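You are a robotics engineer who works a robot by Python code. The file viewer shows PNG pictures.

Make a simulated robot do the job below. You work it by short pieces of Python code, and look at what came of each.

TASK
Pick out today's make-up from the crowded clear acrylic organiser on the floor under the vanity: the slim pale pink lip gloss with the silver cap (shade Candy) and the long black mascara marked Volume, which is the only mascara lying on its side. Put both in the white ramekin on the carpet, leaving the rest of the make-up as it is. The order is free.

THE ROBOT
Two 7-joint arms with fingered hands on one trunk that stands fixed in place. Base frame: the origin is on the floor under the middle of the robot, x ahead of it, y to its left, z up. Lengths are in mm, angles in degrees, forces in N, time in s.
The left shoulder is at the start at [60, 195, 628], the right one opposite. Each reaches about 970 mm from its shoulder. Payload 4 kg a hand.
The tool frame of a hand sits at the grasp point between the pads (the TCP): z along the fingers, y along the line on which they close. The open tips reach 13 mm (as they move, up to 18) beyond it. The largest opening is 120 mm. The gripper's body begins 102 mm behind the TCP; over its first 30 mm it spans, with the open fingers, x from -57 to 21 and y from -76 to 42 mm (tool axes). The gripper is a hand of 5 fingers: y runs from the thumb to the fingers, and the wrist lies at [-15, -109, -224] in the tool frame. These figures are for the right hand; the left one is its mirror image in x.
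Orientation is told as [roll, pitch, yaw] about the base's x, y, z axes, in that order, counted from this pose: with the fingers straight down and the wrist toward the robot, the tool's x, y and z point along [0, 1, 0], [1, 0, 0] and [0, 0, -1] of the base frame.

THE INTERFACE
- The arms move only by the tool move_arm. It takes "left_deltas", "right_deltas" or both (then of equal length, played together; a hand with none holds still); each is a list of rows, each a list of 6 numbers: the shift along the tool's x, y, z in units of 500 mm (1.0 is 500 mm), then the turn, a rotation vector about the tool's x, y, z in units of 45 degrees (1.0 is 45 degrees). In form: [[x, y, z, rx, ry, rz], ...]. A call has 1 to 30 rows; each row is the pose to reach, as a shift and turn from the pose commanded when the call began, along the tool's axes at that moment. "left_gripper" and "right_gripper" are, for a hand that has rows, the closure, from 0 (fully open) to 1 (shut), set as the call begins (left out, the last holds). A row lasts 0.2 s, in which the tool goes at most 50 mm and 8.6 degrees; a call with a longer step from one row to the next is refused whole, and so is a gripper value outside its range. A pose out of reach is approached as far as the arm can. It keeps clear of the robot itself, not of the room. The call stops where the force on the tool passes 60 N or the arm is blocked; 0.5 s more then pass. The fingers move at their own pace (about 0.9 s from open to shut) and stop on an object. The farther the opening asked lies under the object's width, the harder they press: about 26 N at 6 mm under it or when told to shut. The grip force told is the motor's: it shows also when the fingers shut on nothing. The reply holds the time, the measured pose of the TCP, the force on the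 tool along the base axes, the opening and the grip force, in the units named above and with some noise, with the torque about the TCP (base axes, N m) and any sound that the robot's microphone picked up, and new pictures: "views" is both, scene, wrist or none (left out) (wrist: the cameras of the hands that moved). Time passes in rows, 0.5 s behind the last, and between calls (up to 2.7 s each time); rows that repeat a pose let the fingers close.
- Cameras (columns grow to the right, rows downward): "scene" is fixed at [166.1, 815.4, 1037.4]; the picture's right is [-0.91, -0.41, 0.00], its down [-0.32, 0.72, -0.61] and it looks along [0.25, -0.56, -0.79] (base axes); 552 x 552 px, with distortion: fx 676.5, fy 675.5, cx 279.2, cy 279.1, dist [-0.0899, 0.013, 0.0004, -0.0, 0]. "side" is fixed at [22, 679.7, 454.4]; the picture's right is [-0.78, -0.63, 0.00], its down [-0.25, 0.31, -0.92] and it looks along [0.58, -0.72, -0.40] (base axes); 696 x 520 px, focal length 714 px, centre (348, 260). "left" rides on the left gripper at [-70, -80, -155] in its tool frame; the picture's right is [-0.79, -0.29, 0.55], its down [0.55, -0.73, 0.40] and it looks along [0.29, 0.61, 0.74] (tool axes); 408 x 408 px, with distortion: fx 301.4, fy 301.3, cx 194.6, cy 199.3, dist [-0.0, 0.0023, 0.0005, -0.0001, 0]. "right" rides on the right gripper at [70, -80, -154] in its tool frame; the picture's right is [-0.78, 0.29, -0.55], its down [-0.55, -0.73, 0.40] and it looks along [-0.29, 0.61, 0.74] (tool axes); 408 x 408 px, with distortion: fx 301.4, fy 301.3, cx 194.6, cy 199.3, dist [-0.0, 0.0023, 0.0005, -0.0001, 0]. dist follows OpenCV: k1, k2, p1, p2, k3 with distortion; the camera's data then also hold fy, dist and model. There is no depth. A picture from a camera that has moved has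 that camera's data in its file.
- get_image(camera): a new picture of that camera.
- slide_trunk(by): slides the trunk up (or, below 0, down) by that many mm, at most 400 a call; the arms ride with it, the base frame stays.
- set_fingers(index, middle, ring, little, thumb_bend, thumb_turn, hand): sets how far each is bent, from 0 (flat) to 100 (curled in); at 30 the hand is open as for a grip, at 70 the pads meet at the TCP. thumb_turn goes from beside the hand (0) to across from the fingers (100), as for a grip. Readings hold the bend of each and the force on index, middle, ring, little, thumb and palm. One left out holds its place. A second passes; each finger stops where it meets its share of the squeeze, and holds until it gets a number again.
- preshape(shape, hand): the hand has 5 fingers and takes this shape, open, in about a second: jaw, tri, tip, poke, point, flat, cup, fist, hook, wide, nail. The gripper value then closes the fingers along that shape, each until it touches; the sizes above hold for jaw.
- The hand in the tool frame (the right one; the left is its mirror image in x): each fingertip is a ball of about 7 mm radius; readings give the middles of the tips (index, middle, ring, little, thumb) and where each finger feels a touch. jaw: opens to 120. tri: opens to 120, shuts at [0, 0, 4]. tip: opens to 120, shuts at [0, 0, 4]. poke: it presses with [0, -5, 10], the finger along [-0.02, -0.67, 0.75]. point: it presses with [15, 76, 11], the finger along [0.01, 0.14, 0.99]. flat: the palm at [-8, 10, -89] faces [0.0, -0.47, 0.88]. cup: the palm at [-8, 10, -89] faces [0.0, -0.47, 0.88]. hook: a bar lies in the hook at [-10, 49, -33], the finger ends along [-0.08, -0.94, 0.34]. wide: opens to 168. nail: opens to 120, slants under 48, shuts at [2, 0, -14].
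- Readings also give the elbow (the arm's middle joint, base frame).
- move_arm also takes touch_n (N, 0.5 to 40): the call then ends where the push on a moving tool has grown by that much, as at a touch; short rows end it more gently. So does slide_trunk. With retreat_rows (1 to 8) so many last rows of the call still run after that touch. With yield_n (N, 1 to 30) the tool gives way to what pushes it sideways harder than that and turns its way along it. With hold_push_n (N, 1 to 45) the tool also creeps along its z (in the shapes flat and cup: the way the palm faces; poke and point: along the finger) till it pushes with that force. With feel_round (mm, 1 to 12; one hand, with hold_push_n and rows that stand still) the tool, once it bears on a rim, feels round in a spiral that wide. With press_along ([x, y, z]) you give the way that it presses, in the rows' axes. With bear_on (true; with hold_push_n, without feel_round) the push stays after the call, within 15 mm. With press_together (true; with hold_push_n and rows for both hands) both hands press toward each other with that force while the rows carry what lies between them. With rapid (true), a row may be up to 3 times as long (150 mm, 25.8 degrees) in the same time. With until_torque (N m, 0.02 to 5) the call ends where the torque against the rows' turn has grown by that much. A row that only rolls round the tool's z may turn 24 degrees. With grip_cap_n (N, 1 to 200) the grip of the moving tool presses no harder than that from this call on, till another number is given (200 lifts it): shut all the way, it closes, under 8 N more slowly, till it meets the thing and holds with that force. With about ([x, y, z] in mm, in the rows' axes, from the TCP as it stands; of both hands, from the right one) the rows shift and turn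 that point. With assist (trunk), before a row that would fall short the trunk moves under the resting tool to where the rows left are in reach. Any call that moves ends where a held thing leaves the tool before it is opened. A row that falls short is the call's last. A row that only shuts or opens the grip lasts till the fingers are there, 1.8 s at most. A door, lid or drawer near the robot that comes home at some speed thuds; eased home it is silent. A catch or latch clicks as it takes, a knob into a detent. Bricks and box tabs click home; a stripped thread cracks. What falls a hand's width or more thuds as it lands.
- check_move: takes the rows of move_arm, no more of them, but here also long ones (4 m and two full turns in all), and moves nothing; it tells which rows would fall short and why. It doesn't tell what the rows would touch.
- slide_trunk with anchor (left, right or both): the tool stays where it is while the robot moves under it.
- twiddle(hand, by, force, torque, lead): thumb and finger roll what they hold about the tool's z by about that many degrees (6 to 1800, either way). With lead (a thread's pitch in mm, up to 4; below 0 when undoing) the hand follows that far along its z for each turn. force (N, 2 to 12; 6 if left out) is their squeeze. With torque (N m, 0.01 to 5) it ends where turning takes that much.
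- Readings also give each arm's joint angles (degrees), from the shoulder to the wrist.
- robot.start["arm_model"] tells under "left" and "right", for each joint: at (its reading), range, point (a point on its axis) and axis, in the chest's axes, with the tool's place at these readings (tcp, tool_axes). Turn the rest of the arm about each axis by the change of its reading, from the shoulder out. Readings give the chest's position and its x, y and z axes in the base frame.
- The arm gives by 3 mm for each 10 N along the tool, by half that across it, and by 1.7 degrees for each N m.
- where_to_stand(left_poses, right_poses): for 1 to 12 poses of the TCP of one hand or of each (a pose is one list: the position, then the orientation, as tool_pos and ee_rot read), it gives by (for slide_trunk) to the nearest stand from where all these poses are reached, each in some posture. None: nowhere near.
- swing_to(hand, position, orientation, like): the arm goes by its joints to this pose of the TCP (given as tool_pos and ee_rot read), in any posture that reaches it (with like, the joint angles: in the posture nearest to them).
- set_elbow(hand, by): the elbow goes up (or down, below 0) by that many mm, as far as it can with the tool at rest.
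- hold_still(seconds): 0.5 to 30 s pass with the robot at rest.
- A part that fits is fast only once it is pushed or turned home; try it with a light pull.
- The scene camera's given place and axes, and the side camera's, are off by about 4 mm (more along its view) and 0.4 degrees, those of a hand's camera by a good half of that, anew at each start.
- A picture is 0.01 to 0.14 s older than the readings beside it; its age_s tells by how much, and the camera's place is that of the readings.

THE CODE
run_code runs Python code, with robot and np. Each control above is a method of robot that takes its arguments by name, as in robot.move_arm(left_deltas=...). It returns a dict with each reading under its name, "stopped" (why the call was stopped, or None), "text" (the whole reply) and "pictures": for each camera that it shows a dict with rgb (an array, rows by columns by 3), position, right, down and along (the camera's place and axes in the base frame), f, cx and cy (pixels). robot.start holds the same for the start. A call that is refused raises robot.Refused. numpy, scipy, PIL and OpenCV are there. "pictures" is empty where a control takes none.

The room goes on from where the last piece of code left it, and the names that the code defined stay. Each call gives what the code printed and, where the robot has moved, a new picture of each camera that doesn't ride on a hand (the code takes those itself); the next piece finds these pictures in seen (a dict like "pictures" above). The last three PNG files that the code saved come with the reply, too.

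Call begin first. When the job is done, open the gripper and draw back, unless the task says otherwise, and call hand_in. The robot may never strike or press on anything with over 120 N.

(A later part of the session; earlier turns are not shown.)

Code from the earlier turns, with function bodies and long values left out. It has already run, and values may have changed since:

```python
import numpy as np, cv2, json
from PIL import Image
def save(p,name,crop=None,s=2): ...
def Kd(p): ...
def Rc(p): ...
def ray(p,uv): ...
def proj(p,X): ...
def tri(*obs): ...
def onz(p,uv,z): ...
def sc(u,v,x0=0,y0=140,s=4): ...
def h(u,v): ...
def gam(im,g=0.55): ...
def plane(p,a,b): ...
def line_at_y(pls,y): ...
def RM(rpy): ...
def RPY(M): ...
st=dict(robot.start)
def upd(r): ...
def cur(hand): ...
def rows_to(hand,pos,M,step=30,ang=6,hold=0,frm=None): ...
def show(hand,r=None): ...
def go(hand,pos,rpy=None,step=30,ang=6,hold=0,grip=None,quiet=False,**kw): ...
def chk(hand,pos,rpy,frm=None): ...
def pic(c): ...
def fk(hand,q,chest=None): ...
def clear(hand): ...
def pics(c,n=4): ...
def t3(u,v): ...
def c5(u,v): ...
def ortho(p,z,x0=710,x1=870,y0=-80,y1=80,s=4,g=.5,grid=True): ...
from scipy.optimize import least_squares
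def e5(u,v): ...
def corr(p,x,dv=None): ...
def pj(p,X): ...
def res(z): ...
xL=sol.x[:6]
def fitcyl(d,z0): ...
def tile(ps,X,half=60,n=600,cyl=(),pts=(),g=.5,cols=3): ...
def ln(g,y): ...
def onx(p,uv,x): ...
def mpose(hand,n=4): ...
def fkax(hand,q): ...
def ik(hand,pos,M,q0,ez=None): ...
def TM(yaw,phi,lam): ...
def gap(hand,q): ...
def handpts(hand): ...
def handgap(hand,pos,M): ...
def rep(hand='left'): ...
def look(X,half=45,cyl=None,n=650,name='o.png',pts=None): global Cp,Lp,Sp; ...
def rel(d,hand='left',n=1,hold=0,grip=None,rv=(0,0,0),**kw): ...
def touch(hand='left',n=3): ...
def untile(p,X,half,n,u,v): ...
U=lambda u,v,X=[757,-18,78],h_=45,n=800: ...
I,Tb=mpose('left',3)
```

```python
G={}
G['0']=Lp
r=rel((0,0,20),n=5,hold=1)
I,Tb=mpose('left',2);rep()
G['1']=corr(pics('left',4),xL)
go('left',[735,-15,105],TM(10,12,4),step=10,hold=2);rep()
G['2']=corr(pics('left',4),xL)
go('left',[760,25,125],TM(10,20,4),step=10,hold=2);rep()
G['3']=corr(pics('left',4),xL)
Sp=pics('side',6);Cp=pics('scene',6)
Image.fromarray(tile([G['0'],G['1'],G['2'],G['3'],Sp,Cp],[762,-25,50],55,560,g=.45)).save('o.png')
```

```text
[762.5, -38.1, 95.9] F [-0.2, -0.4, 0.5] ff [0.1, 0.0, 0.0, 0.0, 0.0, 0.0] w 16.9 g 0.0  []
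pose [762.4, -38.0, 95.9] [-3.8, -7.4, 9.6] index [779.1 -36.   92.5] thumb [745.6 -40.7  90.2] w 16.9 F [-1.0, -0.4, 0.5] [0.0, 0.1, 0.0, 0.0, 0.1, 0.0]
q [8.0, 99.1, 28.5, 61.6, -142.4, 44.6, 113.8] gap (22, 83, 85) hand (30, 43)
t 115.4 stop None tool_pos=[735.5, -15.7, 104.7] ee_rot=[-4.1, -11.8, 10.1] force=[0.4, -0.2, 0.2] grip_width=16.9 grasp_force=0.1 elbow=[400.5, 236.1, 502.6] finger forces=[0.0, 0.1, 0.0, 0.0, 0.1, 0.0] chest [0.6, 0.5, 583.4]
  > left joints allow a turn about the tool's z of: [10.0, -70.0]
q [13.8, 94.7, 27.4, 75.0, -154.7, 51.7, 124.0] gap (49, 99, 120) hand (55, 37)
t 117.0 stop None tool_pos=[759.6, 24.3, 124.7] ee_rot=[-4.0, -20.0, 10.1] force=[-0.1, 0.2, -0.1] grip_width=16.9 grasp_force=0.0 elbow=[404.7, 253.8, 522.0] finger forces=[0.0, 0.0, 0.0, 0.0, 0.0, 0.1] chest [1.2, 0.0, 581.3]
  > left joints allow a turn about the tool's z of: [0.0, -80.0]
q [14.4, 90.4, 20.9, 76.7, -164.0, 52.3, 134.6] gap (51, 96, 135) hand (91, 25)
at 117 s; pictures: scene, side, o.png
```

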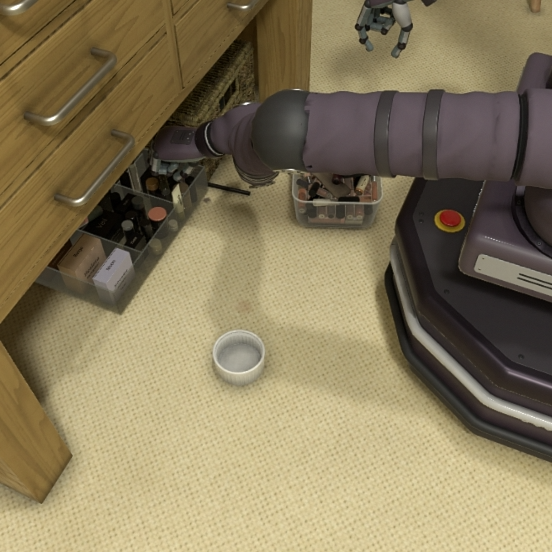

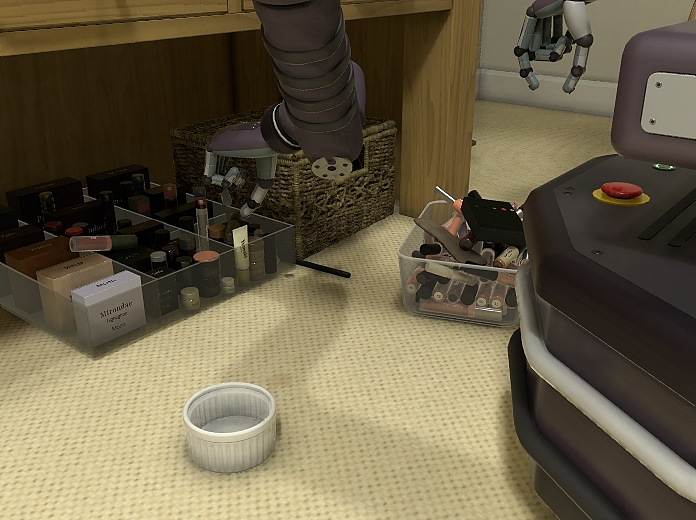

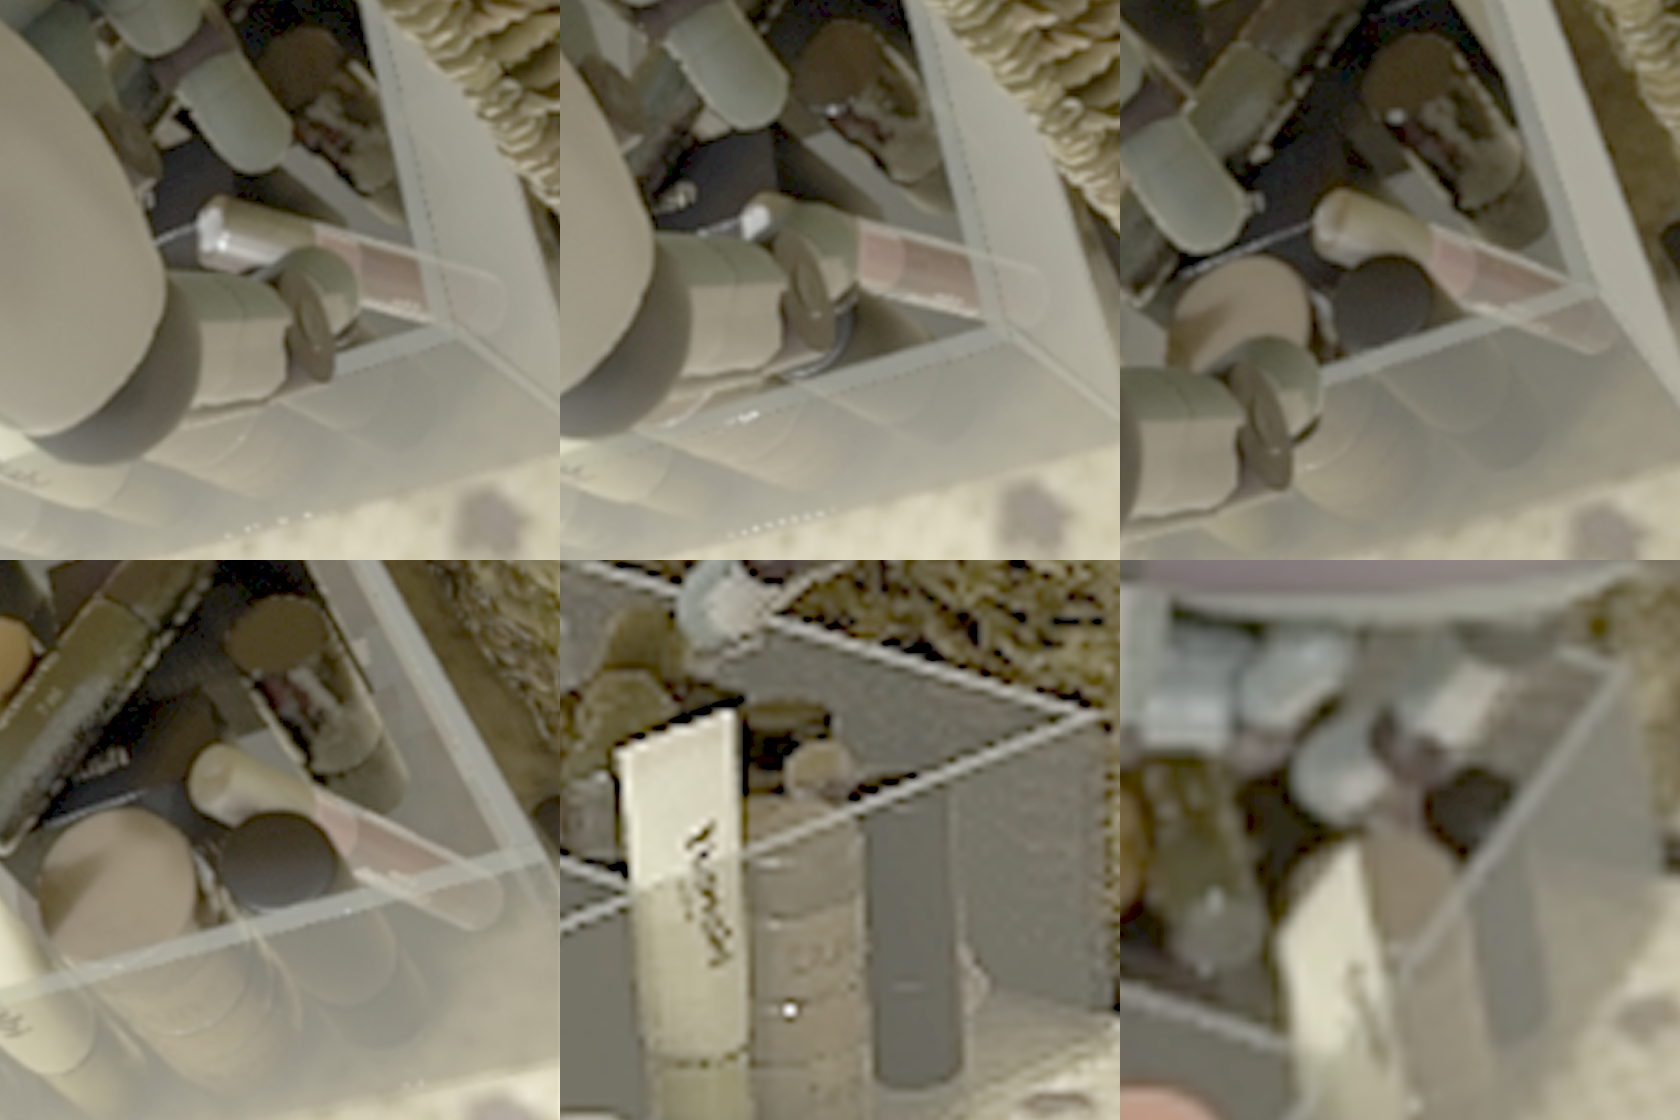

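```python
X_=[762,-25,50]
def ut(k,u,v):
    p={'0':G['0'],'1':G['1'],'2':G['2'],'3':G['3'],'S':Sp,'C':Cp}[k]
    return (p,untile(p,X_,55,560,u%560,v%560))
print('cap top',tri(ut('0',208,232),ut('2',1331,218),ut('3',212,776)))
print('bottom',tri(ut('0',495,305),ut('1',1040,298),ut('2',1606,332),ut('3',485,912)))
print('neck',tri(ut('0',318,255),ut('2',1435,260),ut('3',322,812)))
print('lipstick',tri(ut('2',1380,299),ut('3',277,860)))
print('jar',tri(ut('2',1240,320),ut('3',117,883)))
print('darkcap',tri(ut('0',301,63),ut('1',834,58),ut('2',1405,72),ut('3',277,635)))
print('corner',tri(ut('0',452,332),ut('1',1000,330),ut('2',1592,291),ut('3',548,852)))
Image.fromarray(np.vstack([np.hstack([ortho(G['0'],63,720,820,-70,30,7,.45),ortho(G['1'],63,720,820,-70,30,7,.45)]),np.hstack([ortho(G['2'],63,720,820,-70,30,7,.45),ortho(G['3'],63,720,820,-70,30,7,.45)])])).save('o.png')
```

```text
cap top (array([767.4, -20. ,  68.2]), [0.7, 0.6, 0.3])
bottom (array([764.9, -51.5,   1. ]), [0.6, 1.7, 0.2, 1.3])
neck (array([763.7, -33.9,  51. ]), [0.4, 1.1, 0.8])
lipstick (array([749.5, -25.7,  64.8]), [0.3, 0.3])
jar (array([757.8,   5.6,  60.4]), [1.0, 1.0])
darkcap (array([801.7, -39.4,  61.3]), [2.2, 2.7, 0.4, 1.0])
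corner (array([732.5, -63.7,  75.2]), [1.5, 2.9, 0.7, 0.9])
at 117 s; pictures: o.png
```

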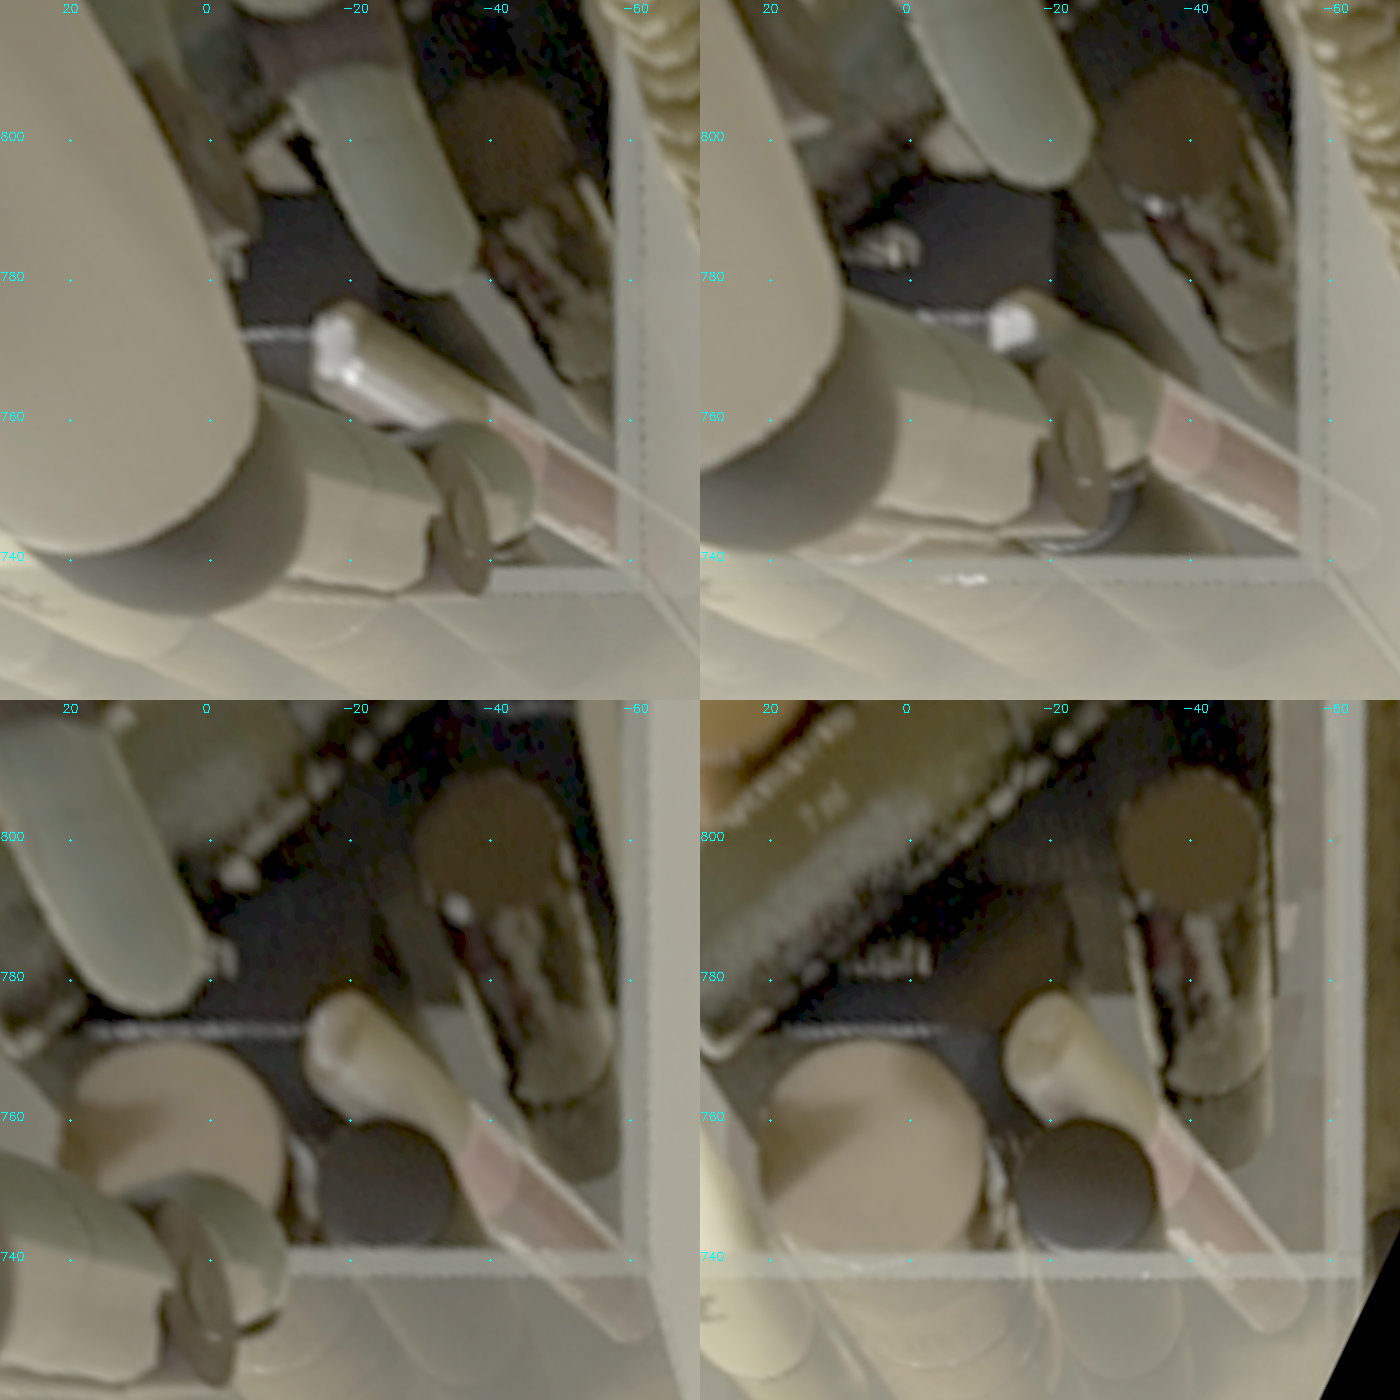

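```python
Sx=dict(Sp);Sx['position']=Sp['position']-1.1*Sp['right']-0.2*Sp['down']
print('cap top',tri(ut('0',208,232),ut('2',1331,218),ut('3',212,776),(Sx,ut('S',818,764)[1])))
sil={'0':([(225,196),(325,229),(415,250),(497,273)],[(205,265),(365,303),(420,315),(480,332)]),
     '2':([(1348,187),(1440,228),(1570,283)],[(1320,257),(1440,291),(1500,318),(1590,354)]),
     '3':([(232,743),(320,792),(440,851),(493,882)],[(200,812),(345,865),(400,895),(470,930)])}
def rs(z):
    A=z[:3];B=np.array([z[3],z[4],6.]);m=(A-B)/np.linalg.norm(A-B);o=[]
    for k,(u1,u2) in sil.items():
        for sg,us in((1,u1),(-1,u2)):
            for u in us:
                c,v=ray(*ut(k,*u));n=np.cross(m,v);n/=np.linalg.norm(n)
                if n[0]<0:n=-n
                o.append((c-A)@n-sg*6.5)
    for p,u in(ut('0',208,232),ut('2',1331,218),ut('3',212,776),(Sx,ut('S',818,764)[1])):
        c,v=ray(p,u);o+=list(np.cross(A-c,v))
    for p,u in(ut('0',490,303),ut('2',1603,330),ut('3',482,908)):
        c,v=ray(p,u);o+=list(np.cross(B-c,v)*.5)
    return np.array(o)
s=least_squares(rs,[767,-20,68,765,-52],loss='soft_l1',f_scale=.5);print(s.x.round(1),s.fun.round(1))
GA=s.x[:3];GB=np.array([s.x[3],s.x[4],6.]);print(np.linalg.norm(GA-GB),(GA-GB)/np.linalg.norm(GA-GB))
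cyg=[(GA,GB,6.5)]
Image.fromarray(tile([G['0'],G['1'],G['2'],G['3'],Sx,Cp],[762,-25,50],55,560,cyg,g=.45)).save('o.png')
for yaw,phi,lam in((0,5,0),(0,8,0),(5,5,0),(0,5,-5)):
    M=TM(yaw,phi,lam);tp=np.array([0,37,4.5])
    for I_ in(GA+[0,3,6],np.array([766,-51,80])):
        pos=I_-M@tp;qq,er=ik('left',pos,M,np.array(st['left_joint angles']),490);print(yaw,phi,lam,pos.round(),qq.round(),gap('left',qq),handgap('left',pos,M))
```

```text
cap top (array([766.6, -20.5,  68.1]), [0.2, 1.4, 1.1, 2.5])
[767.6 -20.1  67.7 763.7 -52.2] [ 0.3 -0.7  0.1  0.1 -0.1  0.3  0.6  0.2  0.8 -0.1 -0.8 -0.6  1.3  0.4
 -0.2  0.8 -0.4 -0.7 -1.7 -0.9  1.5  0.7  0.2  0.1  0.5  0.3  0.2 -0.8
 -0.2  0.4 -0.2  0.2  0.3  1.8 -2.7 -0.2  0.1 -0.1  0.2  0.5  0.2  0.
  0.7  0. ]
69.6521243836171 [0.05517617 0.46054697 0.88591878]
0 5 0 [730. -17.  75.] [  13.   97.   28.   70. -147.   42.  108.] (45, 107, 100) (39, 19)
0 5 0 [729. -51.  81.] [  10.   98.   29.   67. -144.   44.  107.] (41, 90, 95) (5, 42)
0 8 0 [730. -17.  73.] [  13.   97.   25.   70. -152.   43.  114.] (57, 112, 103) (39, 18)
0 8 0 [729. -51.  79.] [   9.   98.   26.   68. -149.   44.  113.] (53, 100, 97) (5, 41)
5 5 0 [730. -20.  75.] [  11.   97.   28.   69. -144.   46.  111.] (45, 101, 95) (38, 21)
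5 5 0 [729. -54.  81.] [   7.   99.   28.   66. -141.   47.  110.] (42, 87, 92) (4, 43)
0 5 -5 [730. -17.  75.] [  11.   98.   27.   68. -143.   47.  104.] (44, 99, 92) (30, 23)
0 5 -5 [729. -51.  81.] [   7.   99.   28.   65. -140.   48.  103.] (41, 86, 92) (-4, 47)
at 117 s; pictures: o.png
```

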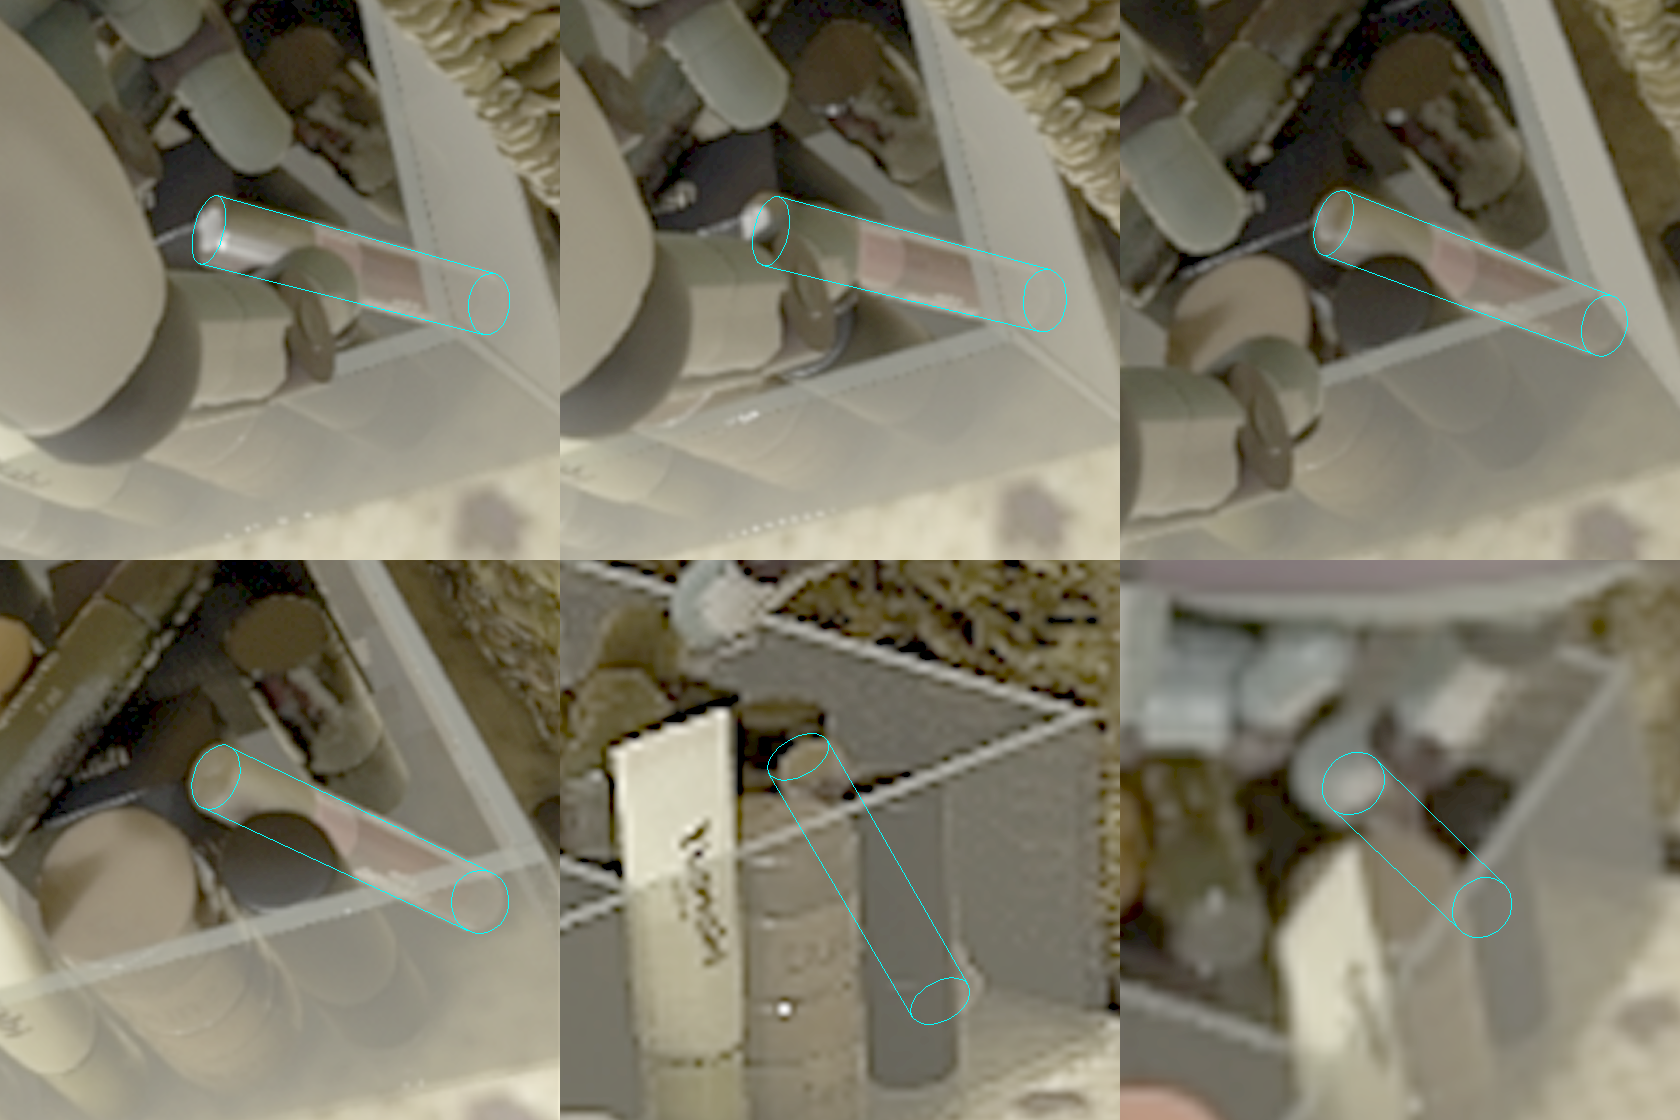

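```python
Mp=TM(2,6,9)
tp=np.array([0,37,4.5])
for I_ in(GA+[0,3,6],np.array([766,-51,80])):
    pos=I_-Mp@tp;qq,er=ik('left',pos,Mp,np.array(st['left_joint angles']),490);print(pos.round(),qq.round(),gap('left',qq),handgap('left',pos,Mp))
go('left',[720,-15,115],TM(4,10,6),step=12,hold=1);rep()
go('left',[720,-17,105],Mp,step=10,grip=0.5,hold=3);rep()
I,Tb=mpose('left',2)
tgt=np.array([767,-18.5,84.])
d=tgt-I;print(d)
r=rel([d[0],d[1],0],n=2,hold=1);r=rel([0,0,d[2]],n=4,hold=2,touch_n=2)
I,Tb=mpose('left',3);rep()
def look2(X,half=35,n=560,cyl=(),pts=None,g=.5):
    global Lp,Sp,Cp,LK
    Lp=corr(pics('left',3),xL);Sp=pics('side',5);Sp['position']=Sp['position']-1.1*Sp['right']-0.2*Sp['down'];Cp=pics('scene',4);LK=(X,half,n)
    Image.fromarray(np.vstack([tile([Lp,Sp,Cp],X,half,n,cyl,[(I,7),(Tb,7.5)] if pts is None else pts,g=g),tile([Lp,Sp,Cp],X,half,n,g=g)])).save('o.png')
look2([767,-22,72],cyl=cyg)
```

```text
[730. -18.  74.] [  17.   95.   26.   71. -156.   35.  121.] (52, 101, 113) (55, 13)
[729. -52.  81.] [  13.   97.   27.   70. -153.   37.  120.] (49, 108, 102) (21, 31)
t 118.8 stop None tool_pos=[720.0, -13.9, 115.9] ee_rot=[-6.0, -9.9, 3.8] force=[-0.6, -0.7, 0.6] grip_width=16.9 grasp_force=0.1 elbow=[405.8, 252.8, 540.4] finger forces=[0.0, 0.0, 0.0, 0.1, 0.1, 0.0] chest [1.2, 0.0, 581.3]
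  > left joints allow a turn about the tool's z of: [10.0, -90.0]
q [13.7, 88.0, 22.0, 81.4, -157.0, 43.8, 128.8] gap (45, 99, 142) hand (60, 43)
t 119.8 stop None tool_pos=[720.2, -17.6, 104.4] ee_rot=[-9.0, -6.4, 2.2] force=[0.3, 0.3, 0.8] grip_width=58.2 grasp_force=0.1 elbow=[407.2, 256.7, 529.5] finger forces=[0.0, 0.0, 0.1, 0.1, 0.0, 0.0] chest [1.2, 0.0, 581.3]
  > left joints allow a turn about the tool's z of: [10.0, -80.0]
q [14.7, 88.9, 22.3, 78.4, -155.7, 36.7, 127.0] gap (37, 95, 135) hand (56, 35)
pose [720.0, -17.8, 104.3] [-9.0, -6.4, 2.2] index [757.6 -16.9 103.1] thumb [682.2 -19.6  95.8] w 58.2 F [0.2, 0.6, -0.5] [0.0, 0.0, 0.1, 0.0, 0.0, 0.1]
[  9.43871798  -1.59411475 -19.09972828]
[730.0, -19.8, 103.2] F [-0.2, -0.5, -0.4] ff [0.1, 0.1, 0.0, 0.0, 0.0, 0.0] w 58.2 g 0.0  []
[729.3, -17.1, 84.8] F [0.5, 0.1, -0.3] ff [0.0, 0.1, 0.0, 0.1, 0.0, 0.0] w 58.2 g 0.0  []
pose [729.6, -17.4, 84.83] [-8.9, -6.3, 2.2] index [767.2 -16.5  83.6] thumb [691.8 -19.2  76.4] w 58.2 F [-0.1, -0.7, 0.0] [0.0, 0.0, 0.0, 0.0, 0.0, 0.0]
q [14.2, 92.3, 22.0, 73.0, -155.7, 34.5, 126.1] gap (44, 97, 118) hand (55, 22)
at 125 s; pictures: scene, side, o.png
```

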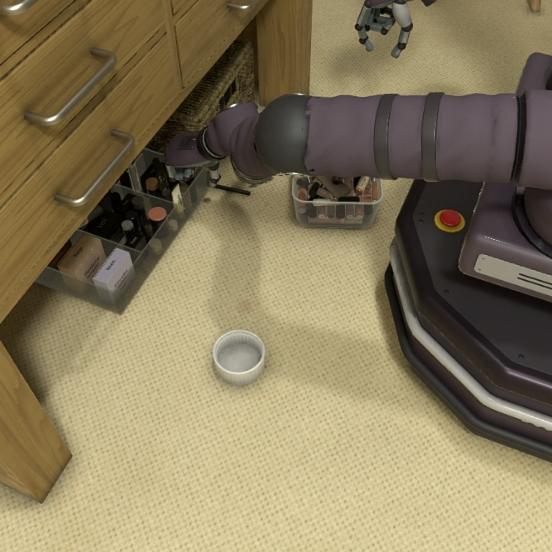

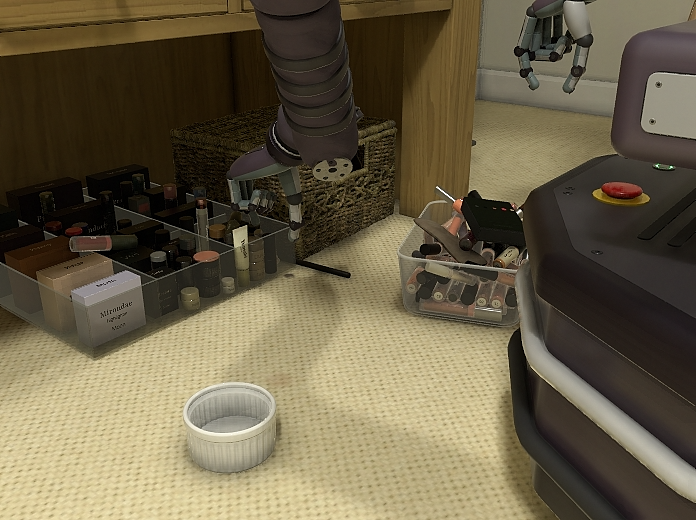

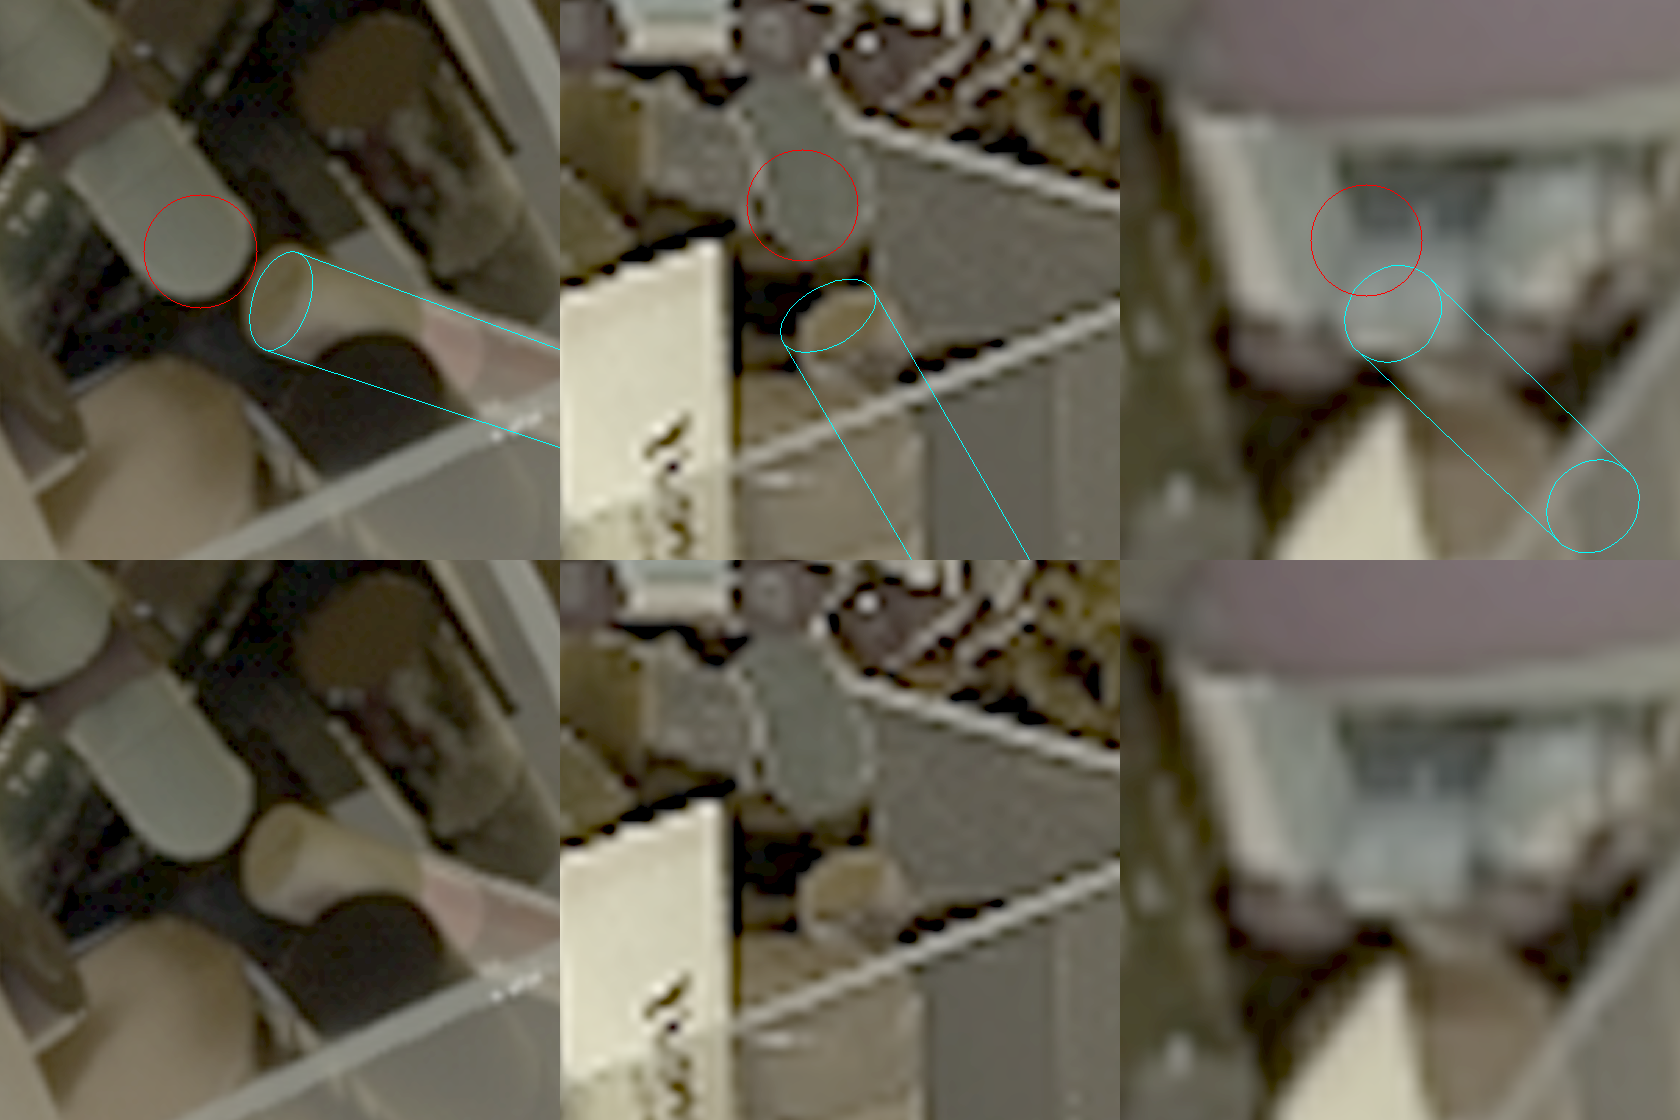

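```python
def uu(p,u,v):
    X,half,n=LK;return (p,untile(p,X,half,n,u%n,v%n))
f_,e1=tri(uu(Lp,198,247),uu(Sp,815,210));c_,e2=tri(uu(Lp,276,297),uu(Sp,841,322))
print(f_,e1,c_,e2,c_-f_, I)
ax_=(GA-GB)/np.linalg.norm(GA-GB)
print('needed move to touch',c_+6.5*ax_-f_)
```

```text
[766.5 -17.   83.6] [1.1, 1.1] [766.8 -20.4  67.7] [1.2, 1.2] [  0.3  -3.4 -15.9] [767.15887506 -16.4965793   83.56321847]
needed move to touch [  0.65864511  -0.40644471 -10.14152794]
at 125 s; pictures: none, as the robot has not moved
```

```python
r=rel((0.6,0.3,-7),n=3,hold=2)
for i in range(8):
    r=rel(-ax_*0.7,hold=2)
    if r['left_finger forces'][0]>0.5:break
touch(n=2)
I,Tb=mpose('left',2)
look2([767,-22,72],cyl=cyg)
```

```text
[730.5, -18.6, 76.5] F [0.2, -0.1, 1.2] ff [0.0, 0.1, 0.1, 0.0, 0.0, 0.1] w 58.2 g 0.0  []
[731.5, -17.8, 77.4] F [0.0, 0.3, -0.4] ff [0.0, 0.0, 0.1, 0.0, 0.1, 0.0] w 58.2 g 0.2  []
[731.5, -17.8, 77.4] F [0.1, 0.5, -0.1] ff [0.0, 0.1, 0.0, 0.1, 0.0, 0.0] w 58.2 g 0.0  []
[731.3, -18.2, 76.3] F [-0.2, -0.7, -0.1] ff [0.0, 0.1, 0.1, 0.0, 0.0, 0.0] w 58.2 g 0.0  []
[731.2, -18.3, 76.3] F [-0.5, -0.3, 0.6] ff [0.2, 0.1, 0.0, 0.0, 0.0, 0.0] w 58.2 g 0.1  []
[731.9, -19.9, 75.7] F [-0.2, 0.5, 1.0] ff [0.5, 0.0, 0.1, 0.1, 0.0, 0.0] w 58.2 g 0.1  []
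[732.4, -19.7, 75.3] F [0.0, 0.5, 1.7] ff [1.4, 0.0, 0.1, 0.1, 0.0, 0.1] w 58.4 g 0.0  []
    [2.0, 0.0, 0.0, 0.0, 0.0, 0.1] [[-3.7, 38.4, 13.1], None, None, None, None] [0.3, 37.2, 5.4] [0.3, -38.5, 4.2] [0.45, 0.32, 1.6]
    [1.7, 0.1, 0.0, 0.0, 0.1, 0.0] [[-4.3, 39.2, 13.1], None, None, None, None] [-0.7, 37.9, 5.3] [0.3, -38.5, 4.2] [-0.32, 0.84, 1.38]
pose [730.85, -20.2, 74.2] [-9.0, -6.4, 2.3] index [768.1 -19.6  74. ] thumb [693.1 -22.1  65.7] w 61.6 F [-0.2, -0.5, 0.9] [1.4, 0.1, 0.0, 0.1, 0.0, 0.0]
at 132 s; pictures: scene, side, o.png
```

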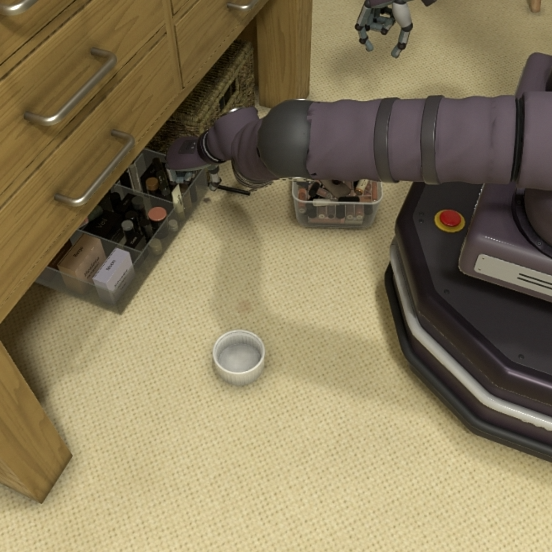

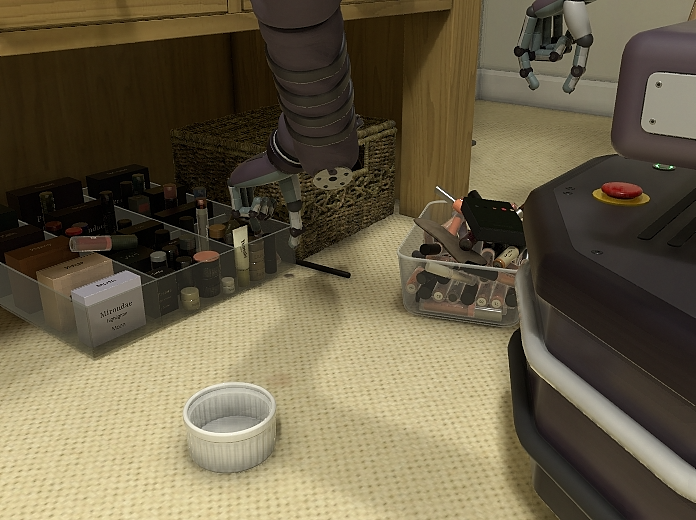

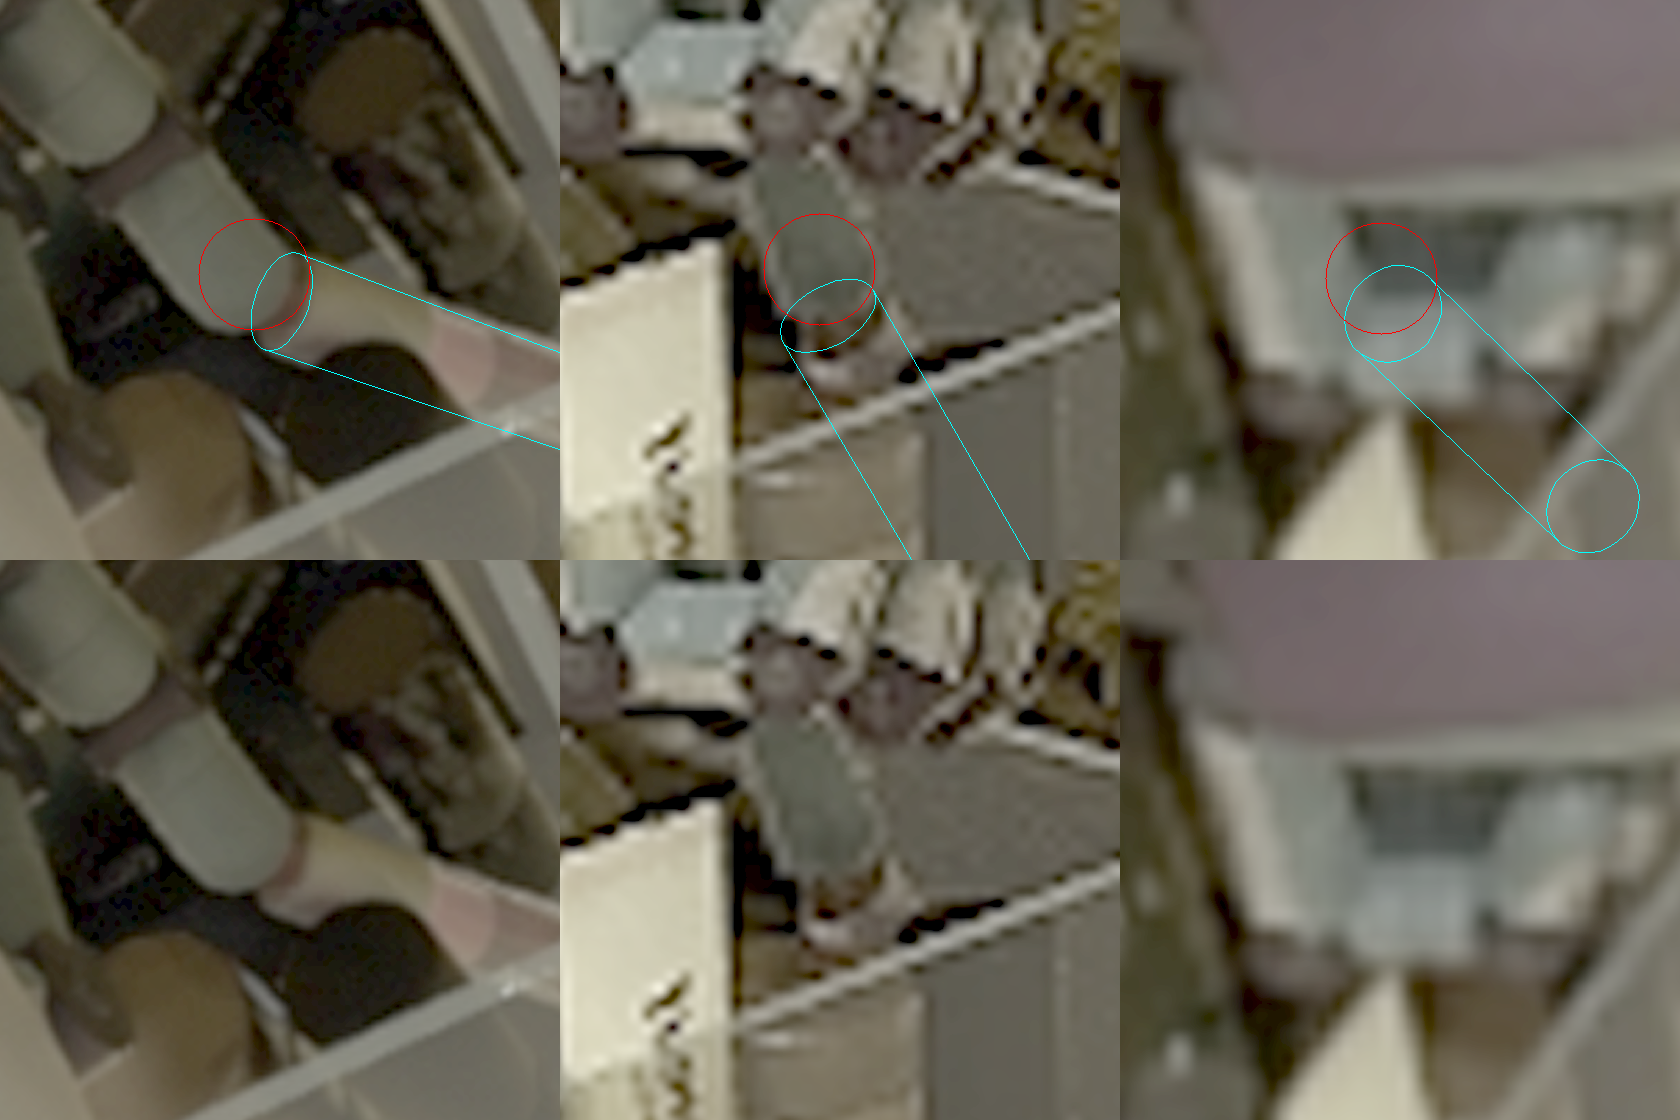

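```python
piv=np.array([764,-48.5,3.]);Ic=np.array([768,-19.5,74.]);end=np.array([764.5,-51,79.5])
def arc(nsteps,ds=2.0,Ft=2.2):
    global Ic
    for i in range(nsteps):
        rad=(Ic-piv)/np.linalg.norm(Ic-piv);t=end-Ic;t-=rad*(t@rad)
        L_=np.linalg.norm(t)
        if L_<0.7:print('at end');break
        F=st['left_finger forces'][0]
        d=t/L_*min(ds,L_)+rad*(np.clip(0.4*(F-Ft),-.6,.8)-ds*ds/150)
        r=rel(d,n=2,hold=1);Ic=Ic+d
        if r['left_finger forces'][0]<0.3 or r['left_finger forces'][0]>6:print('check');break
r=rel(-ax_*0.5,hold=2);Ic-=ax_*.5
arc(4)
touch(n=1);I,Tb=mpose('left',1);print(Ic)
look2([767,-28,72],cyl=cyg)
```

```text
[730.8, -20.0, 74.5] F [0.3, 1.4, 2.2] ff [2.3, 0.0, 0.0, 0.0, 0.0, 0.0] w 60.3 g 0.0  []
[730.8, -23.2, 75.5] F [0.9, 1.3, 2.3] ff [1.9, 0.0, 0.0, 0.0, 0.0, 0.0] w 60.8 g 0.1  []
[730.8, -23.5, 76.2] F [0.3, 0.1, 2.2] ff [2.2, 0.1, 0.0, 0.0, 0.0, 0.0] w 61.6 g 0.1  []
[731.5, -25.2, 76.5] F [0.8, 1.1, 3.4] ff [3.1, 0.0, 0.0, 0.0, 0.1, 0.0] w 61.0 g 0.0  []
[729.9, -27.1, 78.2] F [-0.1, 0.7, 3.0] ff [2.8, 0.0, 0.0, 0.0, 0.0, 0.0] w 60.3 g 0.0  []
    [2.9, 0.1, 0.1, 0.0, 0.0, 0.0] [[-3.3, 38.0, 12.2], None, None, None, None] [-0.1, 37.1, 5.2] [0.3, -38.5, 4.2] [0.33, 1.07, 2.46]
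pose [729.6, -27.3, 77.7] [-9.1, -6.4, 2.2] index [766.7 -26.8  78.4] thumb [691.8 -29.1  69.2] w 60.8 F [0.0, 0.4, 1.1] [1.7, 0.0, 0.1, 0.1, 0.0, 0.1]
[767.16398213 -27.14914085  76.47398253]
at 138 s; pictures: scene, side, o.png
```

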